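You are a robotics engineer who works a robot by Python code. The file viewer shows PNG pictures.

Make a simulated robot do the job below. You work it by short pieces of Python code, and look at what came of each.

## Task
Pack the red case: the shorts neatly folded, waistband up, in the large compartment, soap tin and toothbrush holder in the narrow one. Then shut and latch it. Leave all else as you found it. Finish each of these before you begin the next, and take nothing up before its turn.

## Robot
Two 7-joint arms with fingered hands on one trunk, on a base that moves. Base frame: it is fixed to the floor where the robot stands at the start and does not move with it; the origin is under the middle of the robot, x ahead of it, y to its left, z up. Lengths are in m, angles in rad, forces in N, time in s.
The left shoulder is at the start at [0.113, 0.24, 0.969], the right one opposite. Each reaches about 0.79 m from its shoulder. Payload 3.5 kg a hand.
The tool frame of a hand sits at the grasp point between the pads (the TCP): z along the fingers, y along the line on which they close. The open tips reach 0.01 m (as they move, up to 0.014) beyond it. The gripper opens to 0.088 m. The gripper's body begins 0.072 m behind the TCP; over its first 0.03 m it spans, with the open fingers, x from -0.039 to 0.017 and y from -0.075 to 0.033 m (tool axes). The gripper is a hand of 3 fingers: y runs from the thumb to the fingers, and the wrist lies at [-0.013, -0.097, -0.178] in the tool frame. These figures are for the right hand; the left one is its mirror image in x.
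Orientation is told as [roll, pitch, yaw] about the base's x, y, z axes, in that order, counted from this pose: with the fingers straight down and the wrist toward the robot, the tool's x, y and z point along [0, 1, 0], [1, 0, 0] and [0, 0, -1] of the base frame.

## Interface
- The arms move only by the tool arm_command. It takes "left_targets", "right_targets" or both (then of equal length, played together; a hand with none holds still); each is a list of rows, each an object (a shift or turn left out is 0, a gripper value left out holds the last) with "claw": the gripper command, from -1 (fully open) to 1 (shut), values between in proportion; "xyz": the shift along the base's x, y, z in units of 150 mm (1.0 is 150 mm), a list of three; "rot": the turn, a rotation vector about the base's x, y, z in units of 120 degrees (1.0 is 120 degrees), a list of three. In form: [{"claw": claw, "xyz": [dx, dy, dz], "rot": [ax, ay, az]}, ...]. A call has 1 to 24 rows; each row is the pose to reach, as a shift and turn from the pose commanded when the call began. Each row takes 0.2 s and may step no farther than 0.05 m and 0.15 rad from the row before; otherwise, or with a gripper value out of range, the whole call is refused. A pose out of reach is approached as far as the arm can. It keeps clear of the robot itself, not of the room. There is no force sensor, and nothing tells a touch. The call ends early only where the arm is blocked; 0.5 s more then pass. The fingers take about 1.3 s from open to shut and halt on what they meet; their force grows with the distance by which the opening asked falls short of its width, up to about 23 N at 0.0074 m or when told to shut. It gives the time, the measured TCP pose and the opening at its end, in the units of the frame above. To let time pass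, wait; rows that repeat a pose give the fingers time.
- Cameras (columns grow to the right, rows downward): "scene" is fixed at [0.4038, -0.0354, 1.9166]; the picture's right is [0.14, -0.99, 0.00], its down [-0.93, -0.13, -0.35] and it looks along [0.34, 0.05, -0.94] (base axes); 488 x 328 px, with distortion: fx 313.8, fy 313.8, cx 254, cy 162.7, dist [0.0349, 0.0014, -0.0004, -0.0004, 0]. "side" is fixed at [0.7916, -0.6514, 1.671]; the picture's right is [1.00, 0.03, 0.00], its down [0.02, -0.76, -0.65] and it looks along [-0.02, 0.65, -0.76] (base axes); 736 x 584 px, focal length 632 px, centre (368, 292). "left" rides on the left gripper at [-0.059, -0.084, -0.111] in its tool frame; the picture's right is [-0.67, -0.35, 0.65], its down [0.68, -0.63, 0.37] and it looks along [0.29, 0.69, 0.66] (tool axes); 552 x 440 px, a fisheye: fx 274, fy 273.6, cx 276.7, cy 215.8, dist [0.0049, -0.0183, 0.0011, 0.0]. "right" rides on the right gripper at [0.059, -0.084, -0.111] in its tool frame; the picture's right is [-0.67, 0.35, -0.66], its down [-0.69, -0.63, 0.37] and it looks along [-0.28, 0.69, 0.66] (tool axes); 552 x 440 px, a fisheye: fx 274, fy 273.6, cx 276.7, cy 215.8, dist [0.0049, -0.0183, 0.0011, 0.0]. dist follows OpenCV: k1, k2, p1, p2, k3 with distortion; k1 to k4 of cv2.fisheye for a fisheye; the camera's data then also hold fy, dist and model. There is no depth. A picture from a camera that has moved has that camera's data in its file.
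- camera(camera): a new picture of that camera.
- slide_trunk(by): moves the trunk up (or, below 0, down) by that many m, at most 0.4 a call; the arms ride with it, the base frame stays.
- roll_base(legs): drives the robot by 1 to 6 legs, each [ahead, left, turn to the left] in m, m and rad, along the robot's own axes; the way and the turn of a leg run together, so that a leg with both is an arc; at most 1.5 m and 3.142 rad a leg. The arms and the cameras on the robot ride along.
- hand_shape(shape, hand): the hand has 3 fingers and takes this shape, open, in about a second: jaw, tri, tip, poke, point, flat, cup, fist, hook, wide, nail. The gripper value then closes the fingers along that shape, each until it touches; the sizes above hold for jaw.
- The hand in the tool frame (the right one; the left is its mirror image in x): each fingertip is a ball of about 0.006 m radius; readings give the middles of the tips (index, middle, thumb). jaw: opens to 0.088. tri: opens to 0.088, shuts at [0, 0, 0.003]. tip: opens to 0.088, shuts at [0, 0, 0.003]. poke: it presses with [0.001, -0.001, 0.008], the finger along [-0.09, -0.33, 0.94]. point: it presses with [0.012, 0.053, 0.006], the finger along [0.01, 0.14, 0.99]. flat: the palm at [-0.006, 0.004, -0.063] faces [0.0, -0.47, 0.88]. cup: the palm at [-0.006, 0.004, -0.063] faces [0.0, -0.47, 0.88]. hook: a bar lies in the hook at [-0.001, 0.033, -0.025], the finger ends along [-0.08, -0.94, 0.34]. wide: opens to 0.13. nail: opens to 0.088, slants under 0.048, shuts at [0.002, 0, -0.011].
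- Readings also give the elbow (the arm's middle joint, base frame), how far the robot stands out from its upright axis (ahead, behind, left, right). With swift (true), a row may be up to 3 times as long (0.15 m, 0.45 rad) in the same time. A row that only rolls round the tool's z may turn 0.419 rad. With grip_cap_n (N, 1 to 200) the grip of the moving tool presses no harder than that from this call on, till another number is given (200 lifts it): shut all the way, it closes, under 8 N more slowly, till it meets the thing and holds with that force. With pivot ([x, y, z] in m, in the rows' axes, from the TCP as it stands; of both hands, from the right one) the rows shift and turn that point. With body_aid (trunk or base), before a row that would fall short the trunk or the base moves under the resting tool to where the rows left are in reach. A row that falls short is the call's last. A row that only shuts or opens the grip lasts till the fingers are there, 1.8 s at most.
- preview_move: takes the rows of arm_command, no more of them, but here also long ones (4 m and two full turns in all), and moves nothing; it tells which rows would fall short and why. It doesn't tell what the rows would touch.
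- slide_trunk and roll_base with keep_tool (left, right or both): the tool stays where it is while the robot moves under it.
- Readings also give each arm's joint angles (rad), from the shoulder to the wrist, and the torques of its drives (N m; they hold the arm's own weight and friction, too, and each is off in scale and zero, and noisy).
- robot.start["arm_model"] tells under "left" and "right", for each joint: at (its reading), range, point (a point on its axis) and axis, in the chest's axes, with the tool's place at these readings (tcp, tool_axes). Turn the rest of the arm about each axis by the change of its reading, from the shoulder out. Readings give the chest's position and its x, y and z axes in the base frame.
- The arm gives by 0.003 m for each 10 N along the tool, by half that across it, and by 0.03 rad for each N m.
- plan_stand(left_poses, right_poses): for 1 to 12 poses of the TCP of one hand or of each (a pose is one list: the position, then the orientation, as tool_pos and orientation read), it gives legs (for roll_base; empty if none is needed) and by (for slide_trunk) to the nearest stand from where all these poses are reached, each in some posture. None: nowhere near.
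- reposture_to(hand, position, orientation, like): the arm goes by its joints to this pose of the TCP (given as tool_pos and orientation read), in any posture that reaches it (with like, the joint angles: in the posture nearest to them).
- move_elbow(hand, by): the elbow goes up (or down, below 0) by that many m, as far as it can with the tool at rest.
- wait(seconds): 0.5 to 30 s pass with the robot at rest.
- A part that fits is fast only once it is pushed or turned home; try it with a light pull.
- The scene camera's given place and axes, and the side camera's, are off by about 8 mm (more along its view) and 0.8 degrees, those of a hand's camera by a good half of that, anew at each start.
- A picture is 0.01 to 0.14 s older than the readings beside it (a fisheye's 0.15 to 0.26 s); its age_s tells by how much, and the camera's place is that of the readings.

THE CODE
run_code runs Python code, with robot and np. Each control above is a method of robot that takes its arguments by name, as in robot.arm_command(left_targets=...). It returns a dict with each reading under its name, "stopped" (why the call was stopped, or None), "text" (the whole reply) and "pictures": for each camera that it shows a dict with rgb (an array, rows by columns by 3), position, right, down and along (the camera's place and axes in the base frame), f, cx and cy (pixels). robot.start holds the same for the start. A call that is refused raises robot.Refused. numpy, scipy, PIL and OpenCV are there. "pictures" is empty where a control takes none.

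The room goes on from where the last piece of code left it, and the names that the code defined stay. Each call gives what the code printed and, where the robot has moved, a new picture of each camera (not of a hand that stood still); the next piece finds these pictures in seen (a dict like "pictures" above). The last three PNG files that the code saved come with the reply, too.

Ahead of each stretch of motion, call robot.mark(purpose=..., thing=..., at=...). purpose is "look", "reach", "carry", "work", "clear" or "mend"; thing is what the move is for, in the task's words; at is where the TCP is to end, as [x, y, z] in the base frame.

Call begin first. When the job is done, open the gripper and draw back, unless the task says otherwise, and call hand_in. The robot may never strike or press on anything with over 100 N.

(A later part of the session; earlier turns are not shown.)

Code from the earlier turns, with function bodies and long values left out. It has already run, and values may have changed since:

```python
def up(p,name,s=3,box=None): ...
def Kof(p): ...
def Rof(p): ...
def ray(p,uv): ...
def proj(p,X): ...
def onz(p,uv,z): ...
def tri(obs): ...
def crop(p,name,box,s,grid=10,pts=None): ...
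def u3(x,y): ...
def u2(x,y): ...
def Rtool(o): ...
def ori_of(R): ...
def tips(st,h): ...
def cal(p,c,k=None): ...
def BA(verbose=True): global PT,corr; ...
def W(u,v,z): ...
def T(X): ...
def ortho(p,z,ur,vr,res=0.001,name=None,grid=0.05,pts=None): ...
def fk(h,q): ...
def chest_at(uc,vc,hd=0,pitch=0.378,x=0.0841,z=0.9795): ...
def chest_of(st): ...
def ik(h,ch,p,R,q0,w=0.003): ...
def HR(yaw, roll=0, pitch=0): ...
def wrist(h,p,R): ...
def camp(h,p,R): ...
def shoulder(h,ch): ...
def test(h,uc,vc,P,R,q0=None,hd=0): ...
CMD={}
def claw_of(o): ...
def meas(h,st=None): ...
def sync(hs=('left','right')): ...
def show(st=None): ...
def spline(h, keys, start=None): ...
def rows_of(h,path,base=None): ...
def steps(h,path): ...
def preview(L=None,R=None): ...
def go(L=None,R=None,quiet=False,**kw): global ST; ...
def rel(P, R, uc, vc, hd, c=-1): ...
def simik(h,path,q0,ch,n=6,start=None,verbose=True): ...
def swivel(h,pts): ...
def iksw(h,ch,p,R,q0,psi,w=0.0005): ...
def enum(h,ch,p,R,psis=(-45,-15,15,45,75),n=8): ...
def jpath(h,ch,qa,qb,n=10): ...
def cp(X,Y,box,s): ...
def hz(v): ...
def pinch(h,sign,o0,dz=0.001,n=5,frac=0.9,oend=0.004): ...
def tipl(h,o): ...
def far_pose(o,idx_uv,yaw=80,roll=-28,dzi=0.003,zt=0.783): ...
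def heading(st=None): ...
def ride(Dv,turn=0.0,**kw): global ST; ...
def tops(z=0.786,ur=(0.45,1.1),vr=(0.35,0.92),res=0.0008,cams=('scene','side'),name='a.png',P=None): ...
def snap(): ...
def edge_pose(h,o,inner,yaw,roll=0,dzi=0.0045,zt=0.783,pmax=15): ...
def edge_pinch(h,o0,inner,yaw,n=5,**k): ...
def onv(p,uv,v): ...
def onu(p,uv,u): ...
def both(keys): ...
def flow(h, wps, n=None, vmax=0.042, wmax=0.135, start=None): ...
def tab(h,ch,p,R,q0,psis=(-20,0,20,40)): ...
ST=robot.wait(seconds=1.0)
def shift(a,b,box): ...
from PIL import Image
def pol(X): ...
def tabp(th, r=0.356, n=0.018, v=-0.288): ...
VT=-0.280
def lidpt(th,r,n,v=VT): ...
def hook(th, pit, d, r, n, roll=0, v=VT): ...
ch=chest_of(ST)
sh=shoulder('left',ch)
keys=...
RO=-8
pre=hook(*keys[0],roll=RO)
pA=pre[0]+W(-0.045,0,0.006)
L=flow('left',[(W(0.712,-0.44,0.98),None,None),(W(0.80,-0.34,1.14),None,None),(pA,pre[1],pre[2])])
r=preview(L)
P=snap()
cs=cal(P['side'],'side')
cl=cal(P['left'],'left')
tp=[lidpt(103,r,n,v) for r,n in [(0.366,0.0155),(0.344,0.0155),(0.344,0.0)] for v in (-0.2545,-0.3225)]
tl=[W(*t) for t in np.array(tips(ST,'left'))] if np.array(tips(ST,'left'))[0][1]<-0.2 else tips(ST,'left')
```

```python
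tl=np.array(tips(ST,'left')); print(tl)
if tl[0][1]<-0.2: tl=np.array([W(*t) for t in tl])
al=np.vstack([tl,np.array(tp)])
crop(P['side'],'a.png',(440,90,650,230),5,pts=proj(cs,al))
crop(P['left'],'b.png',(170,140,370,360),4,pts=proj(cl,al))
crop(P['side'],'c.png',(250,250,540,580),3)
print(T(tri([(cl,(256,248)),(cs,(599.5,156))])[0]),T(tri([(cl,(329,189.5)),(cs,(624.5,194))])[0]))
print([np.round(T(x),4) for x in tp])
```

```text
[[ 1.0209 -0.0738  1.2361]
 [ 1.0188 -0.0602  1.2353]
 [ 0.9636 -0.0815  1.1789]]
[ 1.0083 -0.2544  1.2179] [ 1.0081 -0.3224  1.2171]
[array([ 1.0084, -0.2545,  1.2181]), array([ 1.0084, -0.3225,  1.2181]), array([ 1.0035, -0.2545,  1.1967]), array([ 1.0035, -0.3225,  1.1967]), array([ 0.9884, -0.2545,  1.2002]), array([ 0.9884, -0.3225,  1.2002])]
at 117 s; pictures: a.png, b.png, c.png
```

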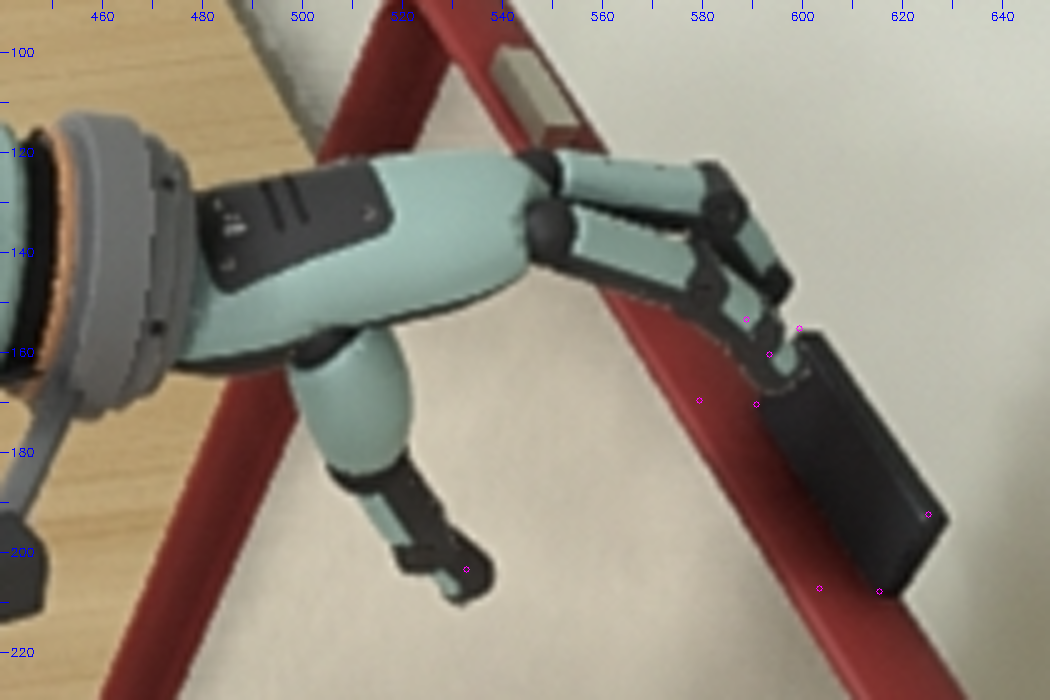

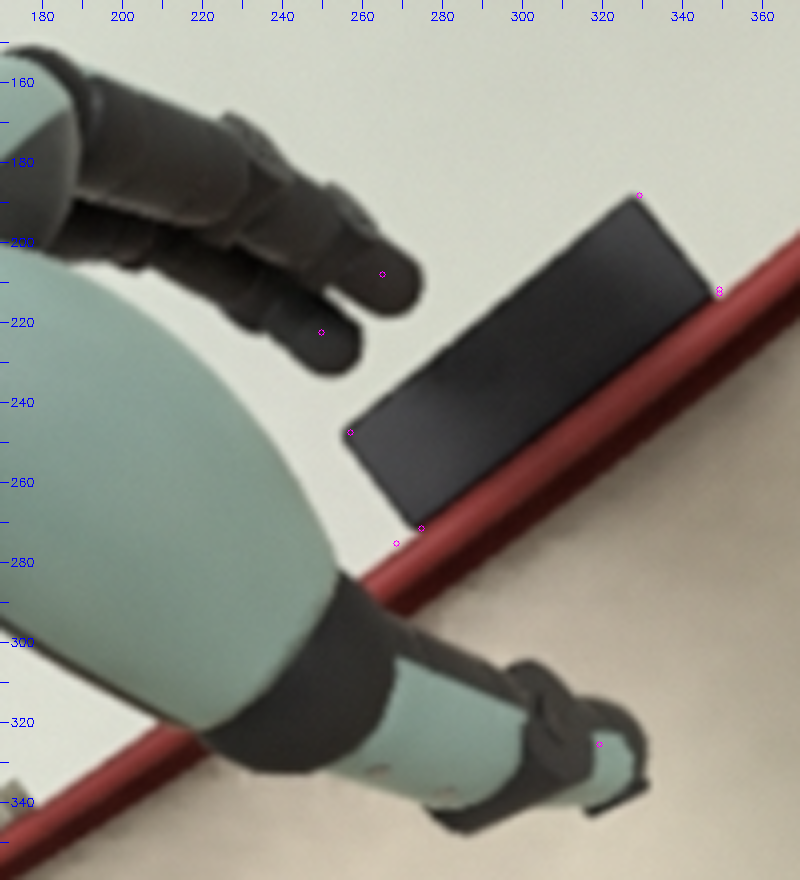

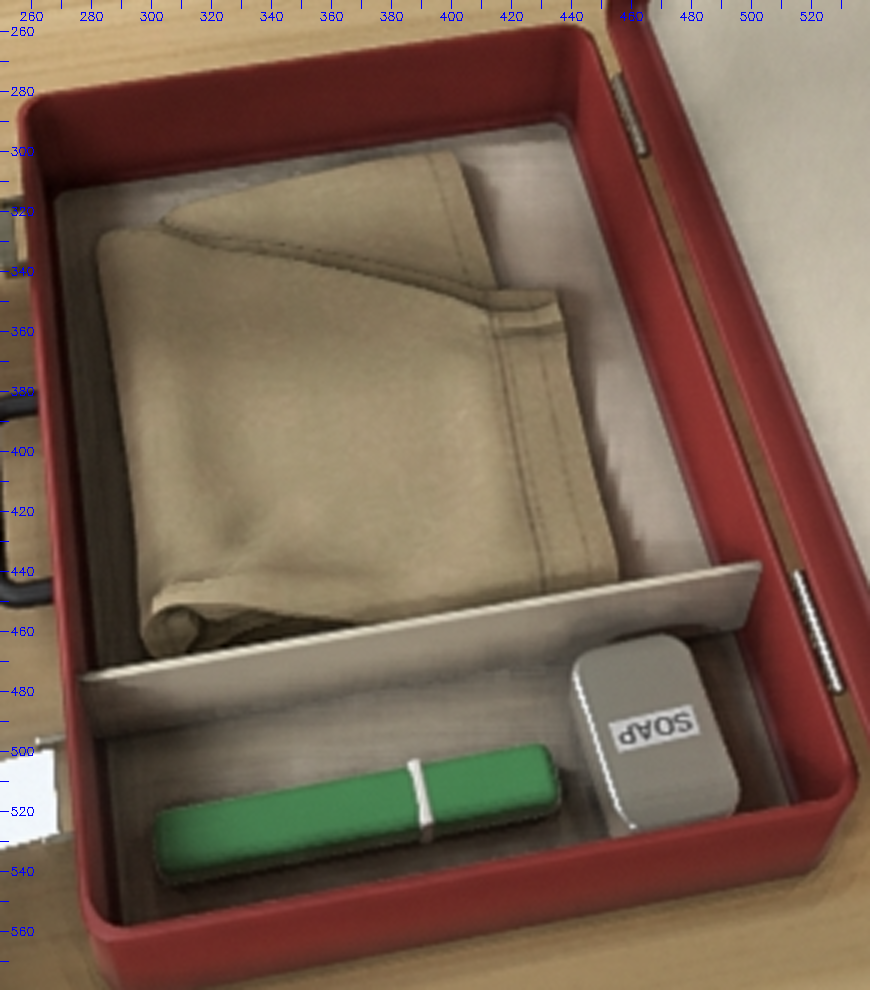

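```python
K1=[(103,44,.080,.383,.034),(103,44,.080,.368,.042),(103,43,.080,.359,.041),(102,41,.078,.358,.039),(100,38,.074,.358,.036),(97,33,.068,.358,.033),(94,29,.062,.358,.031),(92,27,.058,.358,.030)]
L=[hook(*k,roll=RO) for k in K1]
L=[[0.5*(CMD['left'][0]+L[0][0])+W(0,0,0.001),L[0][1],L[0][2]]]+L
print(steps('left',L))
r=preview(L)
if 'fall short' not in r['text']:
    go(L[:4],quiet=True) if False else None
    robot.mark(purpose='work',thing='lid of the red case',at=[float(x) for x in tabp(0,v=VT)])
    go(L)
```

```text
(np.float64(0.0229), 0.087)
every row is in reach
left fingertips at the last pose, as now bent (base frame): [[1.001, -0.081, 1.227], [0.999, -0.067, 1.226], [0.93, -0.091, 1.19]]
t 119.0 stopped: None
left T [ 0.9263 -0.2834  1.2103] cmd-meas mm [-0.1  1.8  1.2] rot [-0.001 -0.001  0.   ] open 0.0453 elbow [ 0.55 -0.09  1.19]
   q [2.594, 0.735, -1.548, 0.838, 1.82, -1.253, 1.121] tau [11.26, 1.89, 4.76, -1.6, -0.18, 0.15, -0.04]
   tips [[0.9527, -0.2882, 1.2214], [0.9542, -0.2748, 1.2209], [0.9017, -0.2838, 1.1946]]
right T [ 0.721  -0.7842  0.9754] cmd-meas mm [-0.1 -2.4 -1.5] rot [0.001 0.002 0.   ] open 0.059 elbow [ 0.39 -0.86  1.06]
   q [1.408, 1.838, -0.724, 1.445, 2.761, -1.679, -0.241] tau [5.94, 8.2, 5.59, -0.67, 0.16, 0.33, -0.02]
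   tips [[0.7399, -0.7541, 0.9729], [0.7511, -0.7627, 0.9728], [0.6972, -0.8125, 0.973]]
base [ 0.1784 -0.3472] hd rel 0.1 chest [ 0.2655 -0.3491  0.9808] [-0.077, 0.378]
at 119 s; pictures: scene, left, side
```

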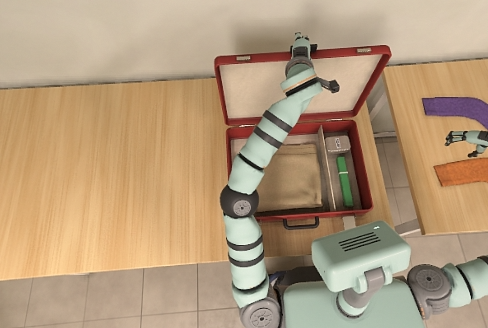

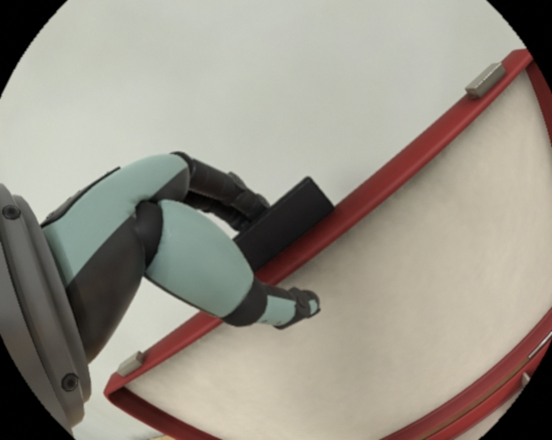

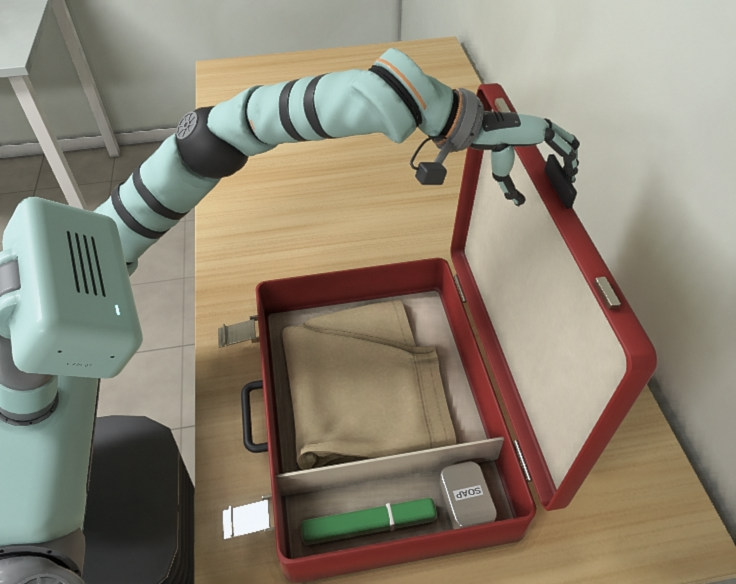

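```python
P=snap(); cs=cal(P['side'],'side'); cl=cal(P['left'],'left')
tp=np.array([lidpt(92,r,n,v) for r,n in [(0.366,0.0155),(0.344,0.0155),(0.344,0.0)] for v in (-0.2545,-0.3225)])
al=np.vstack([np.array(tips(ST,'left')),tp])
crop(P['side'],'a.png',(460,100,620,230),6,pts=proj(cs,al))
crop(P['left'],'b.png',(170,140,370,360),4,pts=proj(cl,al))
K2=[(90,25,.055,.358,.029),(87,23,.051,.358,.028),(84,21.5,.044,.358,.0275),(81,20.5,.036,.358,.027),(78,20,.028,.358,.027),(75,20.5,.020,.357,.0265),(72,21.5,.012,.357,.0245),(68,23.5,.012,.357,.0245),(63,27,.012,.3565,.0245),(58,31.5,.012,.356,.0245),(53,36,.012,.356,.0245),(49.5,39,.012,.356,.0245),(48,40.5,.012,.356,.0245)]
L2=[hook(*k,roll=RO) for k in K2]
print(steps('left',L2))
q=simik('left',L2,ST['left_joint angles'],chest_of(ST))
for uc,vc in [(-0.11,-0.30)]:
    ch2=chest_at(uc,vc)
    print('far',np.linalg.norm(wrist('left',L2[-1][0],L2[-1][1])-shoulder('left',ch2)))
    for s in np.linspace(0,1,7)[1:]:
        c=chest_at(0.178+(uc-0.178)*s,-0.347+(vc+0.347)*s); q,e,er,pts=ik('left',c,L2[-1][0],L2[-1][1],q); print('%.4f'%e,np.round(q,2),np.round(T(pts[3]),2))
    K3=[(th,pt,.012,.356,.0245) for th,pt in [(44,44),(38,49),(31,54),(24,59),(17,63),(11,67),(6,70),(2,72),(0,73)]]
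    L3=[hook(*k,roll=RO) for k in K3]
    q=simik('left',L3,q,ch2,start=L2[-1])
```

```text
(np.float64(0.0314), 0.079)
left 0 err 0.0000 0.000 [ 2.6   0.75 -1.54  0.84  1.87 -1.31  1.13] elbow [0.56 0.02 1.19]
left 1 err 0.0000 0.000 [ 2.63  0.78 -1.54  0.9   1.92 -1.37  1.17] elbow [0.55 0.03 1.2 ]
left 2 err 0.0000 0.000 [ 2.65  0.81 -1.54  0.96  1.95 -1.42  1.22] elbow [0.54 0.03 1.2 ]
left 3 err 0.0000 0.000 [ 2.68  0.84 -1.55  1.03  1.98 -1.46  1.27] elbow [0.54 0.04 1.21]
left 4 err 0.0000 0.000 [ 2.7   0.87 -1.55  1.1   2.   -1.49  1.32] elbow [0.53 0.05 1.21]
left 5 err 0.0000 0.000 [ 2.72  0.92 -1.56  1.21  1.99 -1.49  1.38] elbow [0.52 0.06 1.21]
left 6 err 0.0000 0.000 [ 2.74  0.97 -1.57  1.32  1.97 -1.49  1.45] elbow [0.51 0.07 1.22]
left 7 err 0.0000 0.000 [ 2.77  1.04 -1.59  1.49  1.93 -1.49  1.56] elbow [0.49 0.09 1.22]
left 8 err 0.0000 0.000 [ 2.81  1.11 -1.6   1.69  1.85 -1.48  1.7 ] elbow [0.47 0.1  1.22]
left 9 err 0.0000 0.000 [ 2.85  1.18 -1.62  1.9   1.76 -1.5   1.86] elbow [0.46 0.12 1.22]
left 10 err 0.0000 0.000 [ 2.88  1.23 -1.63  2.08  1.68 -1.54  2.03] elbow [0.44 0.13 1.22]
left 11 err 0.0000 0.000 [ 2.9   1.25 -1.65  2.2   1.63 -1.58  2.15] elbow [0.44 0.13 1.22]
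left 12 err 0.0000 0.000 [ 2.91  1.25 -1.65  2.25  1.6  -1.6   2.21] elbow [0.43 0.13 1.22]
far 0.5811937792152321
0.0000 [ 2.81  1.19 -1.66  2.1   1.48 -1.51  2.12] [0.43 0.03 1.21]
0.0000 [ 2.73  1.12 -1.67  1.94  1.39 -1.41  2.03] [0.4  0.03 1.2 ]
0.0000 [ 2.65  1.04 -1.67  1.77  1.32 -1.3   1.93] [0.38 0.01 1.19]
0.0000 [ 2.59  0.95 -1.67  1.56  1.27 -1.19  1.81] [ 0.35 -0.    1.18]
0.0000 [ 2.53  0.83 -1.67  1.31  1.26 -1.07  1.67] [ 0.32 -0.02  1.17]
0.0000 [ 2.47  0.68 -1.65  1.    1.29 -0.94  1.46] [ 0.29 -0.06  1.15]
left 0 err 0.0000 0.000 [ 2.46  0.77 -1.67  1.23  1.11 -0.99  1.71] elbow [0.29 0.03 1.15]
left 1 err 0.0000 0.000 [ 2.42  0.85 -1.67  1.49  0.89 -1.12  1.99] elbow [0.28 0.05 1.14]
left 2 err 0.0000 0.000 [ 2.36  0.89 -1.67  1.7   0.72 -1.31  2.22] elbow [0.28 0.07 1.13]
left 3 err 0.0000 0.000 [ 2.26  0.9  -1.68  1.85  0.58 -1.51  2.41] elbow [0.29 0.08 1.1 ]
left 4 err 0.0000 0.000 [ 2.16  0.88 -1.7   1.93  0.47 -1.69  2.54] elbow [0.3  0.08 1.07]
left 5 err 0.0000 0.000 [ 2.05  0.84 -1.72  1.96  0.36 -1.83  2.64] elbow [0.31 0.08 1.04]
left 6 err 0.0000 0.000 [ 1.97  0.79 -1.75  1.94  0.27 -1.93  2.71] elbow [0.31 0.08 1.01]
left 7 err 0.0000 0.000 [ 1.9   0.76 -1.77  1.91  0.21 -1.98  2.75] elbow [0.32 0.08 0.99]
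left 8 err 0.0000 0.000 [ 1.87  0.74 -1.78  1.89  0.18 -2.01  2.78] elbow [0.32 0.07 0.98]
at 119 s; pictures: a.png, b.png
```

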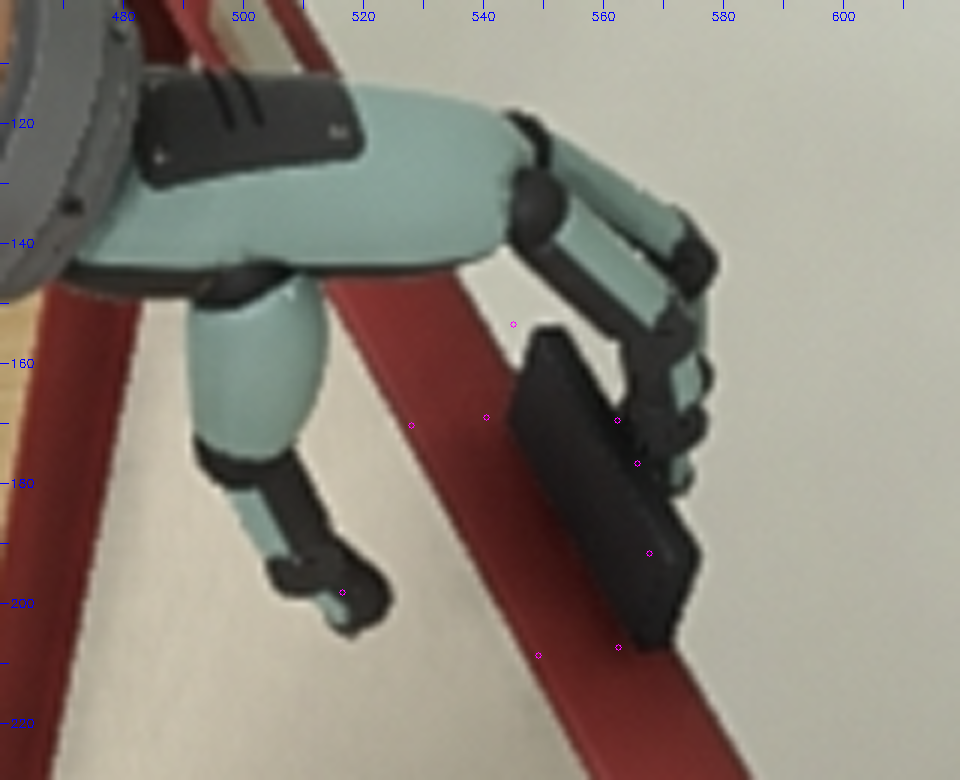

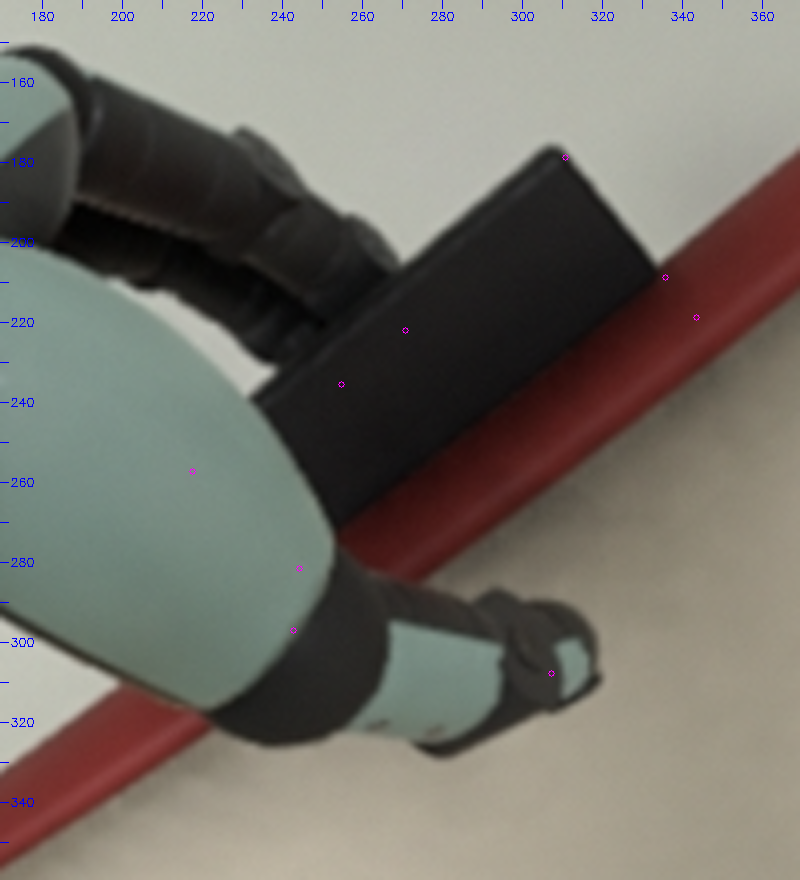

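```python
r=preview(L2)
if 'fall short' not in r['text']:
    go(L2)
```

```text
left hand would fall short: row 13 (row 13: the arm would meet the robot's body; short by 0.009 m and 0.017 rad; the last pose is in reach with the trunk moved by -0.05 m; with body_aid the robot looks for a place from which the rows are in reach)
left fingertips at the last pose, as now bent (base frame): [[0.752, -0.134, 1.161], [0.751, -0.12, 1.161], [0.707, -0.138, 1.124]]
at 119 s; pictures: scene, side
```

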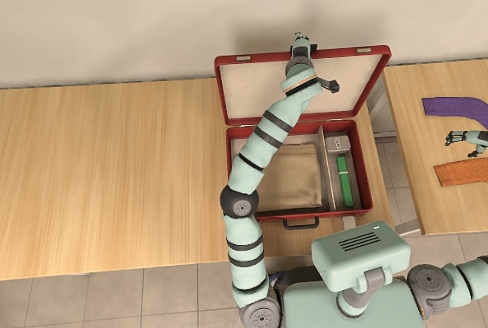

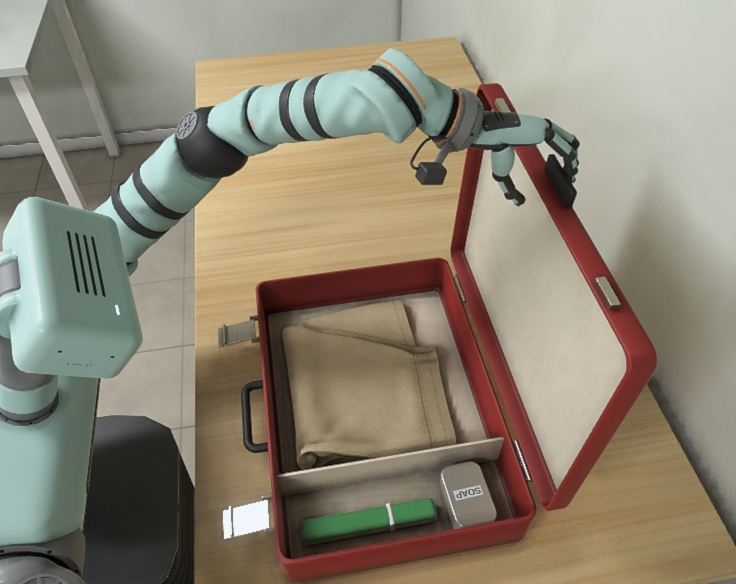

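```python
K2=K2[:9]+[(58,31.5,.012,.356,.0245),(53.5,36,.012,.356,.0245),(51,38.5,.012,.356,.0245)]
L2=[hook(*k,roll=RO) for k in K2]
print(steps('left',L2))
r=preview(L2)
if 'fall short' not in r['text']:
    go(L2)
```

```text
(np.float64(0.0314), 0.079)
every row is in reach
left fingertips at the last pose, as now bent (base frame): [[0.767, -0.131, 1.172], [0.766, -0.117, 1.171], [0.721, -0.135, 1.136]]
t 121.9 stopped: None
left T [ 0.6994 -0.2804  1.1561] cmd-meas mm [-0.1 -1.1 -0.2] rot [0.003 0.003 0.002] open 0.0126 elbow [0.49 0.04 1.19]
   q [2.646, 1.222, -1.326, 2.162, 1.674, -1.782, 2.136] tau [6.62, -0.13, 5.24, -3.1, -0.73, -0.1, -0.02]
   tips [[0.7083, -0.2861, 1.161], [0.7097, -0.2722, 1.1596], [0.6944, -0.281, 1.1522]]
right T [ 0.7208 -0.784   0.9755] cmd-meas mm [ 0.1 -2.7 -1.6] rot [0.001 0.002 0.   ] open 0.059 elbow [ 0.39 -0.86  1.06]
   q [1.41, 1.834, -0.724, 1.442, 2.761, -1.681, -0.241] tau [5.82, 7.54, 5.63, -0.83, 0.17, 0.28, -0.03]
   tips [[0.7396, -0.7538, 0.973], [0.7508, -0.7624, 0.9729], [0.6969, -0.8123, 0.9731]]
base [ 0.1783 -0.347 ] hd rel 0.1 chest [ 0.2646 -0.3483  0.982 ] [-0.077, 0.378]
at 122 s; pictures: scene, left, side
```

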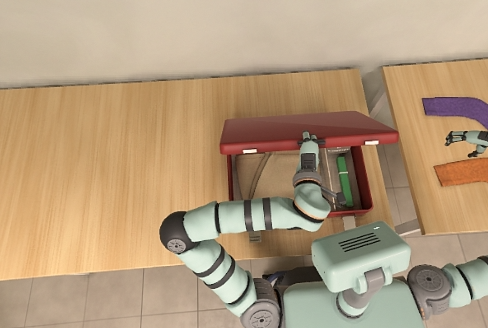

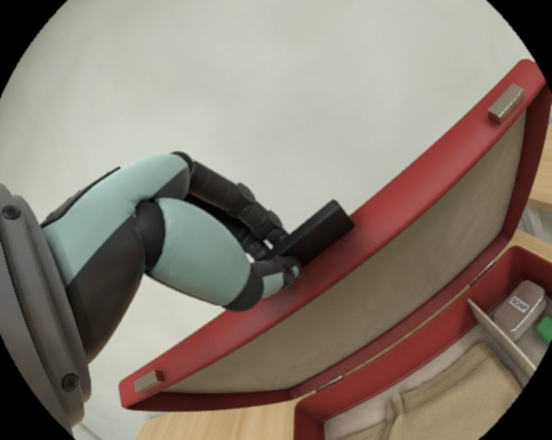

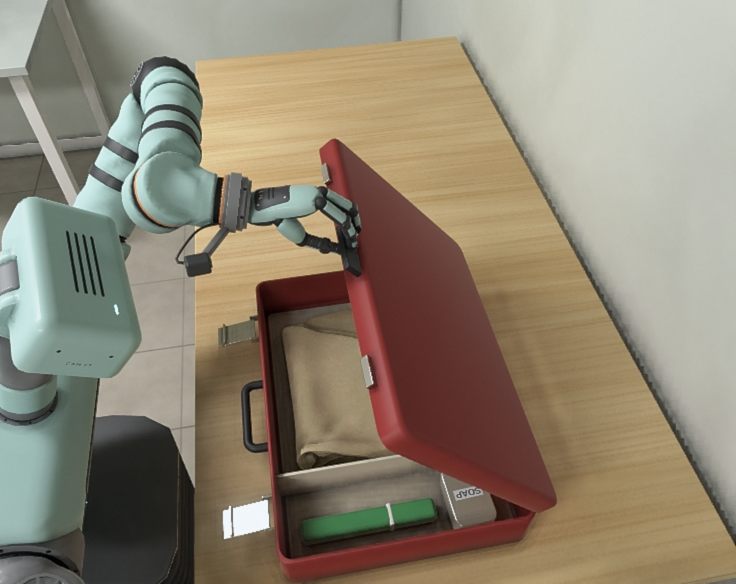

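```python
P=snap(); cs=cal(P['side'],'side'); cl=cal(P['left'],'left')
tp=np.array([lidpt(51,r,n,v) for r,n in [(0.366,0.0155),(0.344,0.0155),(0.344,0.0)] for v in (-0.2545,-0.3225)])
al=np.vstack([np.array(tips(ST,'left')),tp])
crop(P['side'],'a.png',(260,170,400,300),7,pts=proj(cs,al))
crop(P['left'],'b.png',(200,170,380,330),5,pts=proj(cl,al))
print(ST['left_fingertips'])
# latch poses with the thumb of the open hand
def thumbpose(h,X,pit,roll=0,yaw=0,d=0.1):
    R=HR(yaw,roll,pit); return [X-R@np.array([0,-d/2,0.0015]),R,claw_of(min(d-0.012,0.088))]
for uc in [-0.10]:
  ch2=chest_at(uc,-0.29)
  for h,v in [('left',-0.127),('right',-0.448)]:
    for X,pit in [(W(0.505,v,0.813),55),(W(0.551,v,0.872),60)]:
        p,R,c=thumbpose(h,X,pit); print(h,np.round(T(p),3),np.round(T(wrist(h,p,R)),3),round(np.linalg.norm(wrist(h,p,R)-shoulder(h,ch2)),3))
        tab(h,ch2,p,R,[1.87,0.74,-1.78,1.89,0.18,-2.01,2.78] if h=='left' else ST['right_joint angles'],psis=(-40,-20,0,20))
```

```text
[[-0.0054, 0.01, 0.0025], [0.0087, 0.0102, 0.0025], [-0.0006, -0.0063, 0.0]]
left [ 0.532 -0.127  0.855] [ 0.331 -0.114  0.877] 0.337
   psi -40 got -40 e 0.0000 [ 0.81  0.74 -0.49  2.2  -0.04 -1.34  1.45] [0.19 0.11 0.77]
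   psi -20 got -20 e 0.0000 [ 1.01  0.99 -0.78  2.21  0.04 -1.5   1.83] [0.22 0.15 0.84]
   psi 0 got 0 e 0.0000 [ 1.35  1.16 -1.2   2.23  0.15 -1.65  2.2 ] [0.25 0.16 0.92]
   psi 20 got 20 e 0.0000 [ 1.8   1.2  -1.74  2.23  0.28 -1.79  2.58] [0.27 0.14 1.01]
left [ 0.575 -0.127  0.916] [ 0.372 -0.114  0.921] 0.368
   psi -40 got -40 e 0.0000 [ 0.97  0.74 -0.44  2.09 -0.   -1.27  1.4 ] [0.23 0.1  0.79]
   psi -20 got -20 e 0.0000 [ 1.15  0.99 -0.73  2.1   0.07 -1.41  1.77] [0.25 0.14 0.86]
   psi 0 got 0 e 0.0000 [ 1.47  1.17 -1.15  2.11  0.16 -1.53  2.13] [0.26 0.15 0.95]
   psi 20 got 20 e 0.0000 [ 1.91  1.21 -1.71  2.12  0.26 -1.64  2.5 ] [0.27 0.13 1.03]
right [ 0.532 -0.448  0.855] [ 0.331 -0.461  0.877] 0.338
   psi -40 got -40 e 0.0000 [ 0.83  0.73 -0.51  2.2   2.33  1.36 -2.45] [ 0.2  -0.69  0.77]
   psi -20 got -20 e 0.0000 [ 1.04  0.98 -0.8   2.21  2.3   1.53 -2.2 ] [ 0.23 -0.73  0.84]
   psi 0 got -0 e 0.0000 [ 1.38  1.14 -1.22  2.22  2.29  1.68 -1.95] [ 0.26 -0.73  0.92]
   psi 20 got 20 e 0.0000 [ 1.82  1.17 -1.75  2.23  2.31  1.82 -1.69] [ 0.28 -0.71  1.  ]
right [ 0.575 -0.448  0.916] [ 0.372 -0.461  0.921] 0.369
   psi -40 got -40 e 0.0000 [ 0.99  0.73 -0.46  2.08  2.41  1.29 -2.46] [ 0.23 -0.68  0.79]
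   psi -20 got -20 e 0.0000 [ 1.18  0.97 -0.75  2.1   2.39  1.43 -2.19] [ 0.25 -0.71  0.86]
   psi 0 got -0 e 0.0000 [ 1.49  1.15 -1.17  2.11  2.4   1.56 -1.92] [ 0.27 -0.73  0.95]
   psi 20 got 20 e 0.0000 [ 1.92  1.19 -1.71  2.11  2.42  1.66 -1.65] [ 0.28 -0.71  1.03]
at 122 s; pictures: a.png, b.png
```

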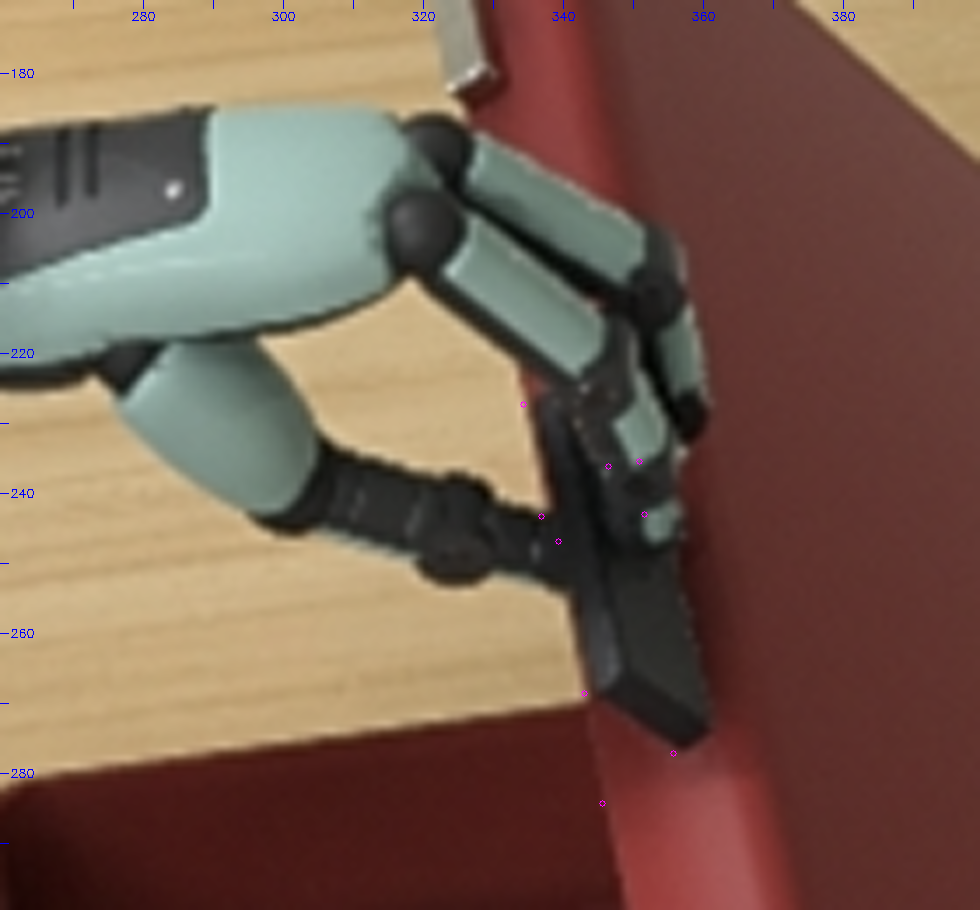

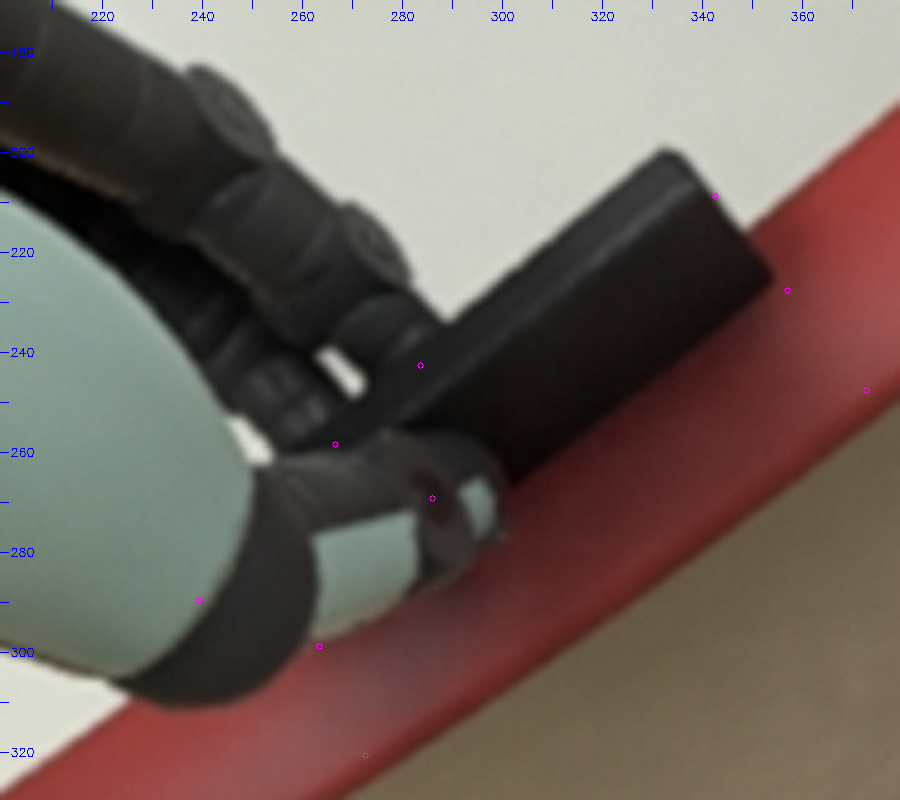

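```python
p0=meas('left')[0].copy(); c0=list(CMD['left'])
ride(W(-0.12,0,0),keep_tool='left')
dr=T(meas('left')[0])-T(p0); print('drift mm',np.round(dr*1000,1), ST['left_fingertips'])
```

```text
t 124.9 stopped: None
left T [ 0.7004 -0.281   1.1578] cmd-meas mm [0. 0. 0.] rot [0. 0. 0.] open 0.0111 elbow [0.42 0.02 1.16]
   q [2.431, 1.101, -1.304, 1.798, 1.398, -1.522, 1.812] tau [8.1, 1.54, 5.46, -2.03, -0.45, -0.08, 0.04]
   tips [[0.7083, -0.2847, 1.1619], [0.7106, -0.2726, 1.1614], [0.6962, -0.2816, 1.1543]]
right T [ 0.6033 -0.7847  0.976 ] cmd-meas mm [0. 0. 0.] rot [0. 0. 0.] open 0.059 elbow [ 0.27 -0.86  1.06]
   q [1.41, 1.834, -0.724, 1.442, 2.759, -1.681, -0.241] tau [5.46, 8.38, 5.44, -0.58, 0.22, 0.39, -0.02]
   tips [[0.6221, -0.7546, 0.9735], [0.6333, -0.7632, 0.9734], [0.5794, -0.813, 0.9736]]
base [ 0.0648 -0.348 ] hd rel -0.1 chest [ 0.1464 -0.3481  0.9822] [-0.078, 0.377]
drift mm [ 1.  -0.6  1.7] [[-0.0034, 0.0087, 0.0022], [0.0088, 0.0103, 0.0023], [-0.0005, -0.0055, 0.0002]]
at 125 s; pictures: scene, right, side
```

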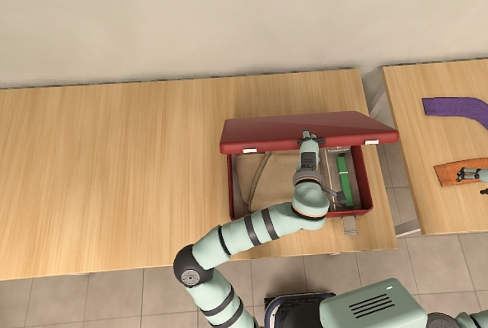

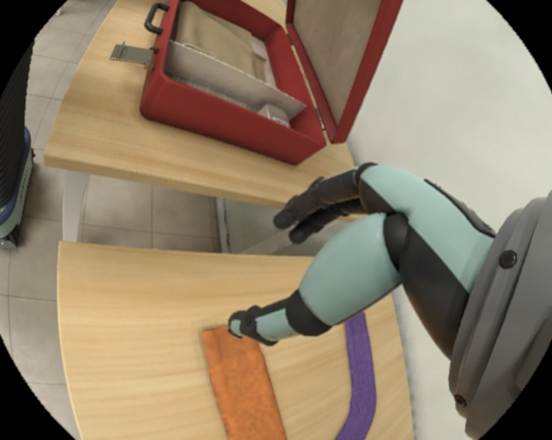

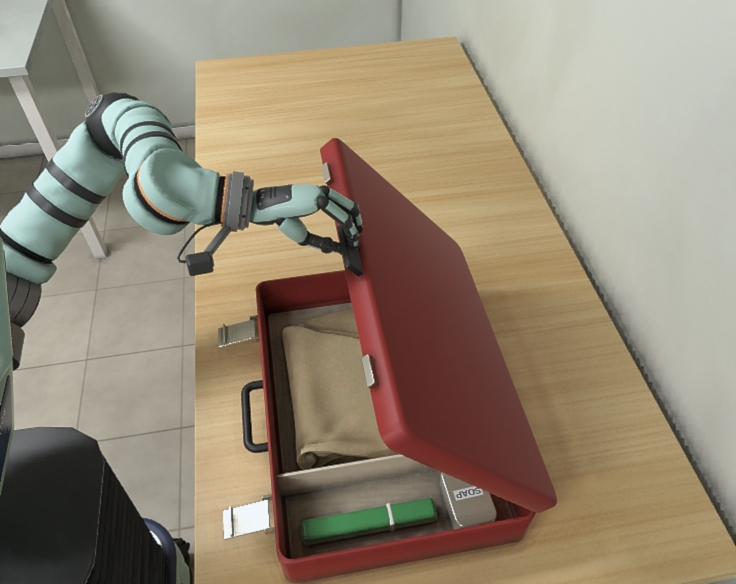

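```python
P2=snap(); cl2=cal(P2['left'],'left')
a=crop(P['left'],'a.png',(230,180,370,310),5); b=crop(P2['left'],'a.png',(230,180,370,310),5)
Image.fromarray(np.hstack([a,b])).save('a.png')
```

```text
at 125 s; pictures: a.png
```

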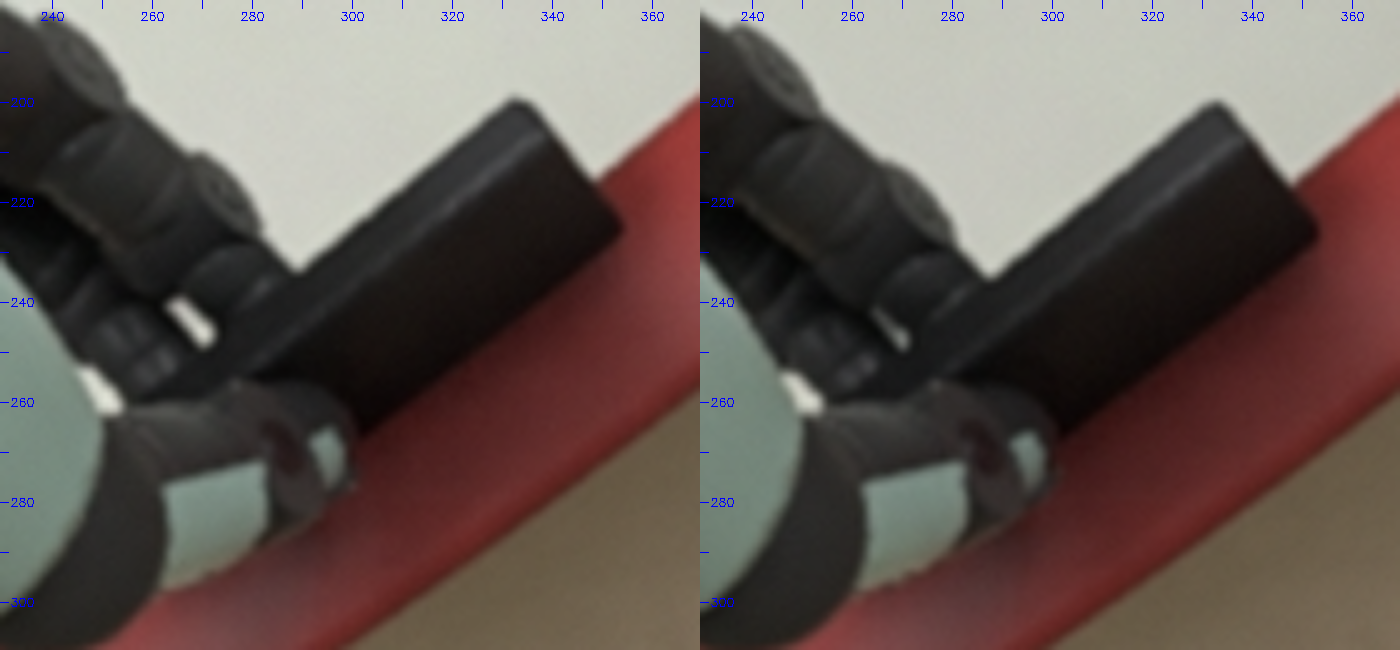

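```python
ride(W(-0.17,0,0),keep_tool='left')
dr=T(meas('left')[0])-T(p0); print('drift mm',np.round(dr*1000,1), ST['left_fingertips'])
P3=snap()
a=crop(P['left'],'a.png',(230,180,370,310),5); b=crop(P3['left'],'a.png',(230,180,370,310),5)
Image.fromarray(np.hstack([a,b])).save('a.png')
```

```text
t 128.9 stopped: None
left T [ 0.7003 -0.2814  1.1565] cmd-meas mm [0. 0. 0.] rot [0. 0. 0.] open 0.0101 elbow [ 0.3  -0.08  1.12]
   q [2.32, 0.735, -1.285, 0.934, 1.264, -1.054, 1.211] tau [13.22, 2.54, 6.56, -0.42, -0.45, 0.37, 0.08]
   tips [[0.7091, -0.2856, 1.1627], [0.7114, -0.2728, 1.1604], [0.6963, -0.282, 1.152]]
right T [ 0.4312 -0.7855  0.9748] cmd-meas mm [0. 0. 0.] rot [0. 0. 0.] open 0.059 elbow [ 0.1  -0.86  1.06]
   q [1.41, 1.84, -0.723, 1.445, 2.763, -1.681, -0.239] tau [5.5, 8.39, 5.48, -0.51, 0.2, 0.39, -0.02]
   tips [[0.45, -0.7554, 0.9724], [0.4612, -0.764, 0.9722], [0.4073, -0.8138, 0.9723]]
base [-0.1096 -0.3505] hd rel 0.3 chest [-0.0231 -0.3478  0.9797] [-0.077, 0.377]
drift mm [ 0.9 -1.   0.4] [[-0.004, 0.0107, 0.0012], [0.0091, 0.0111, 0.0026], [-0.0004, -0.0059, 0.0011]]
at 129 s; pictures: scene, right, side, a.png
```

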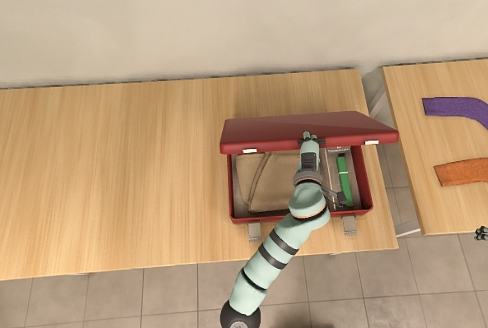

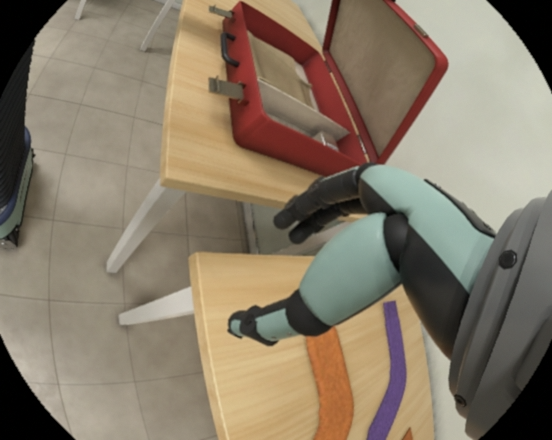

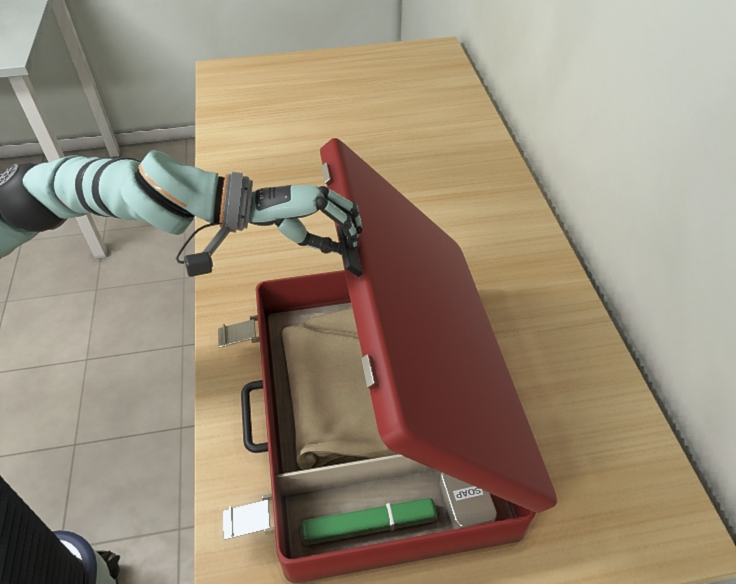

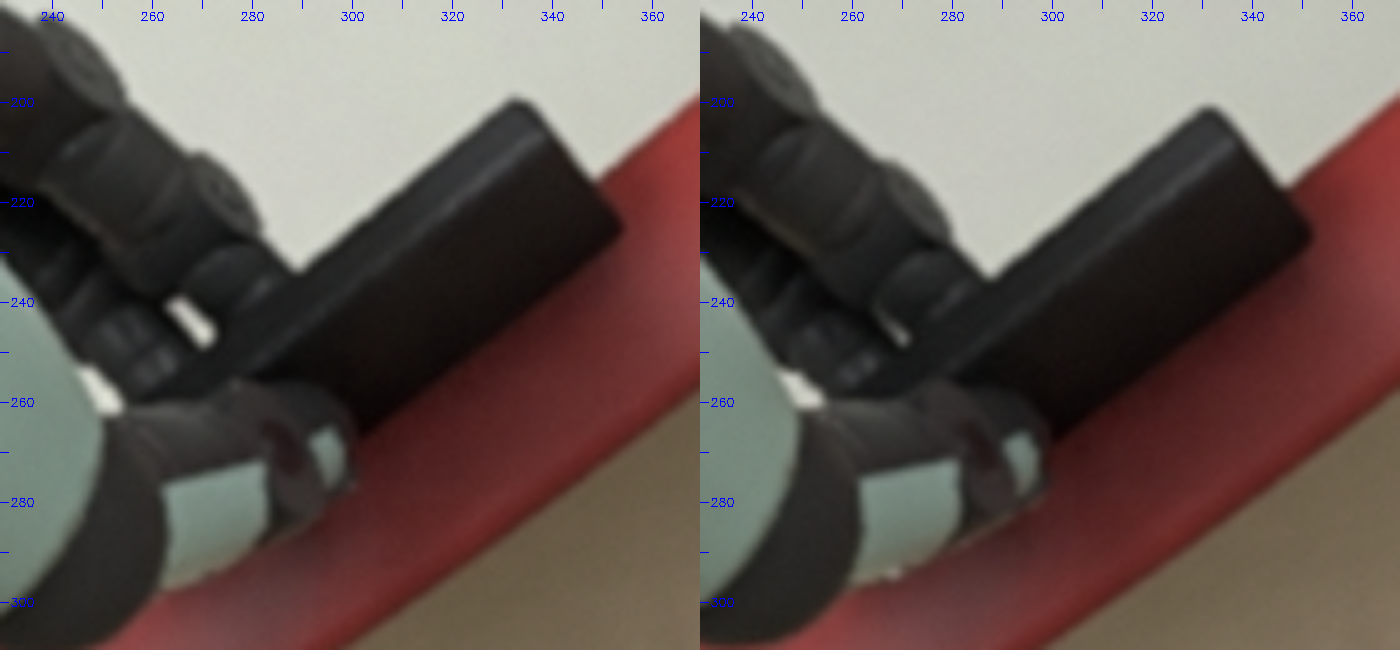

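```python
K3=[(th,pt,.012,.3555,.0245) for th,pt in [(48,41),(42.5,45.5),(36,50.5),(29,56),(22,61),(15.5,65.5),(10,69.5),(5.8,72),(3,73.5),(1.3,74.5),(0.3,75)]]
L3=[hook(*k,roll=RO) for k in K3]
print(steps('left',L3)); print(np.round(T(L3[-1][0]),4))
q=simik('left',L3,ST['left_joint angles'],chest_of(ST))
r=preview(L3)
if 'fall short' not in r['text']:
    go(L3)
```

```text
(np.float64(0.0438), 0.096)
[ 0.5509 -0.2816  0.8864]
left 0 err 0.0000 0.000 [ 2.28  0.81 -1.3   1.13  1.15 -1.07  1.38] elbow [0.31 0.01 1.12]
left 1 err 0.0000 0.000 [ 2.22  0.92 -1.31  1.41  0.97 -1.14  1.62] elbow [0.3  0.04 1.1 ]
left 2 err 0.0000 0.000 [ 2.13  0.99 -1.3   1.65  0.78 -1.24  1.84] elbow [0.29 0.06 1.08]
left 3 err 0.0000 0.000 [ 2.02  1.03 -1.3   1.84  0.59 -1.37  2.03] elbow [0.29 0.08 1.06]
left 4 err 0.0000 0.000 [ 1.91  1.03 -1.32  1.97  0.4  -1.5   2.17] elbow [0.29 0.09 1.03]
left 5 err 0.0000 0.000 [ 1.8   1.   -1.35  2.03  0.23 -1.6   2.28] elbow [0.29 0.09 1.  ]
left 6 err 0.0000 0.000 [ 1.71  0.97 -1.4   2.04  0.07 -1.67  2.36] elbow [0.29 0.09 0.97]
left 7 err 0.0000 0.000 [ 1.64  0.94 -1.43  2.02 -0.04 -1.72  2.42] elbow [0.29 0.09 0.95]
left 8 err 0.0000 0.000 [ 1.61  0.92 -1.46  2.   -0.11 -1.74  2.46] elbow [0.29 0.09 0.94]
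left 9 err 0.0000 0.000 [ 1.58  0.9  -1.47  1.98 -0.15 -1.76  2.48] elbow [0.29 0.09 0.93]
left 10 err 0.0000 0.000 [ 1.57  0.9  -1.48  1.96 -0.18 -1.76  2.5 ] elbow [0.29 0.09 0.92]
every row is in reach
left fingertips at the last pose, as now bent (base frame): [[0.6, -0.164, 0.897], [0.6, -0.151, 0.897], [0.595, -0.161, 0.881]]
t 131.5 stopped: None
left T [ 0.5511 -0.2803  0.8854] cmd-meas mm [-0.2 -1.3  1. ] rot [-0.003  0.002 -0.002] open 0.0105 elbow [0.3  0.03 0.93]
   q [1.581, 0.901, -1.494, 1.977, -0.169, -1.782, 2.505] tau [10.03, 2.94, 8.46, 0.91, -0.71, -0.46, -0.01]
   tips [[0.5541, -0.2843, 0.8934], [0.5576, -0.2717, 0.8952], [0.5502, -0.2812, 0.878]]
right T [ 0.4312 -0.7858  0.9747] cmd-meas mm [-0.   0.3  0.1] rot [0. 0. 0.] open 0.059 elbow [ 0.1  -0.86  1.06]
   q [1.41, 1.84, -0.723, 1.445, 2.763, -1.681, -0.239] tau [5.89, 7.65, 5.61, -1.02, 0.19, 0.31, -0.04]
   tips [[0.4501, -0.7557, 0.9723], [0.4613, -0.7643, 0.9721], [0.4074, -0.8141, 0.9722]]
base [-0.1094 -0.3506] hd rel 0.3 chest [-0.023  -0.3481  0.9797] [-0.077, 0.377]
at 132 s; pictures: scene, left, side
```

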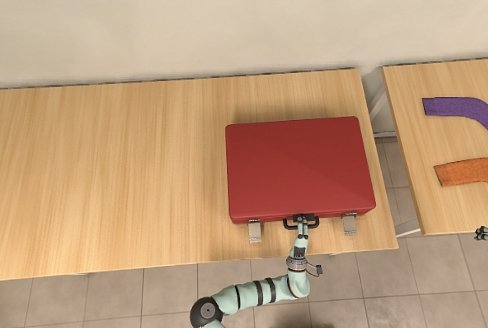

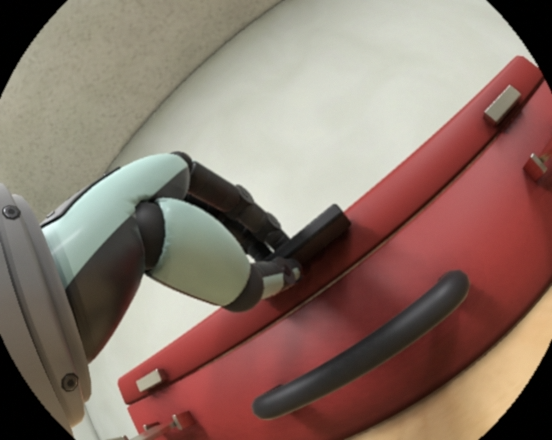

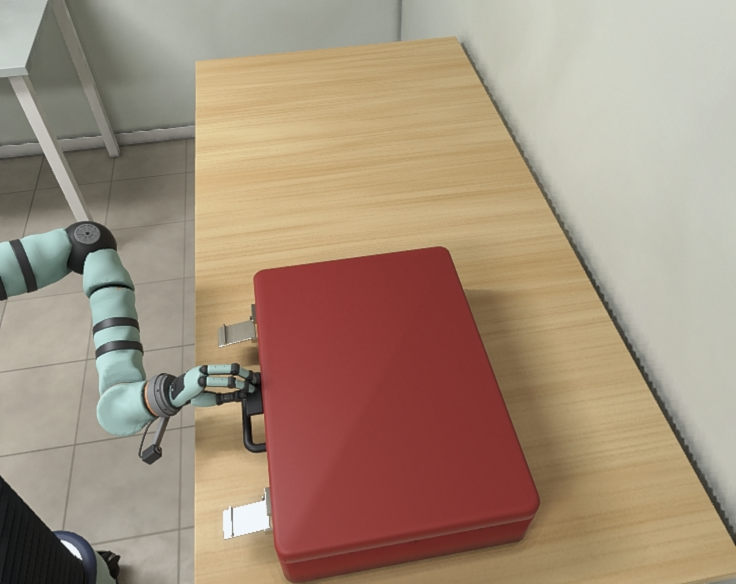

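```python
P=snap(); cs=cal(P['side'],'side'); cl=cal(P['left'],'left'); cr=cal(P['right'],'right'); cc=cal(P['scene'],'scene')
a=crop(P['left'],'a.png',(452,60,552,210),6); b=crop(P['left'],'a.png',(100,290,210,440),6)
Image.fromarray(np.hstack([a,b])).save('a.png')
crop(P['right'],'b.png',(190,0,290,125),8,grid=5)
a=crop(P['side'],'c.png',(210,290,280,360),9,grid=5); b=crop(P['side'],'c.png',(215,480,285,550),9,grid=5)
Image.fromarray(np.hstack([a,b])).save('c.png')
```

```text
at 132 s; pictures: a.png, b.png, c.png
```

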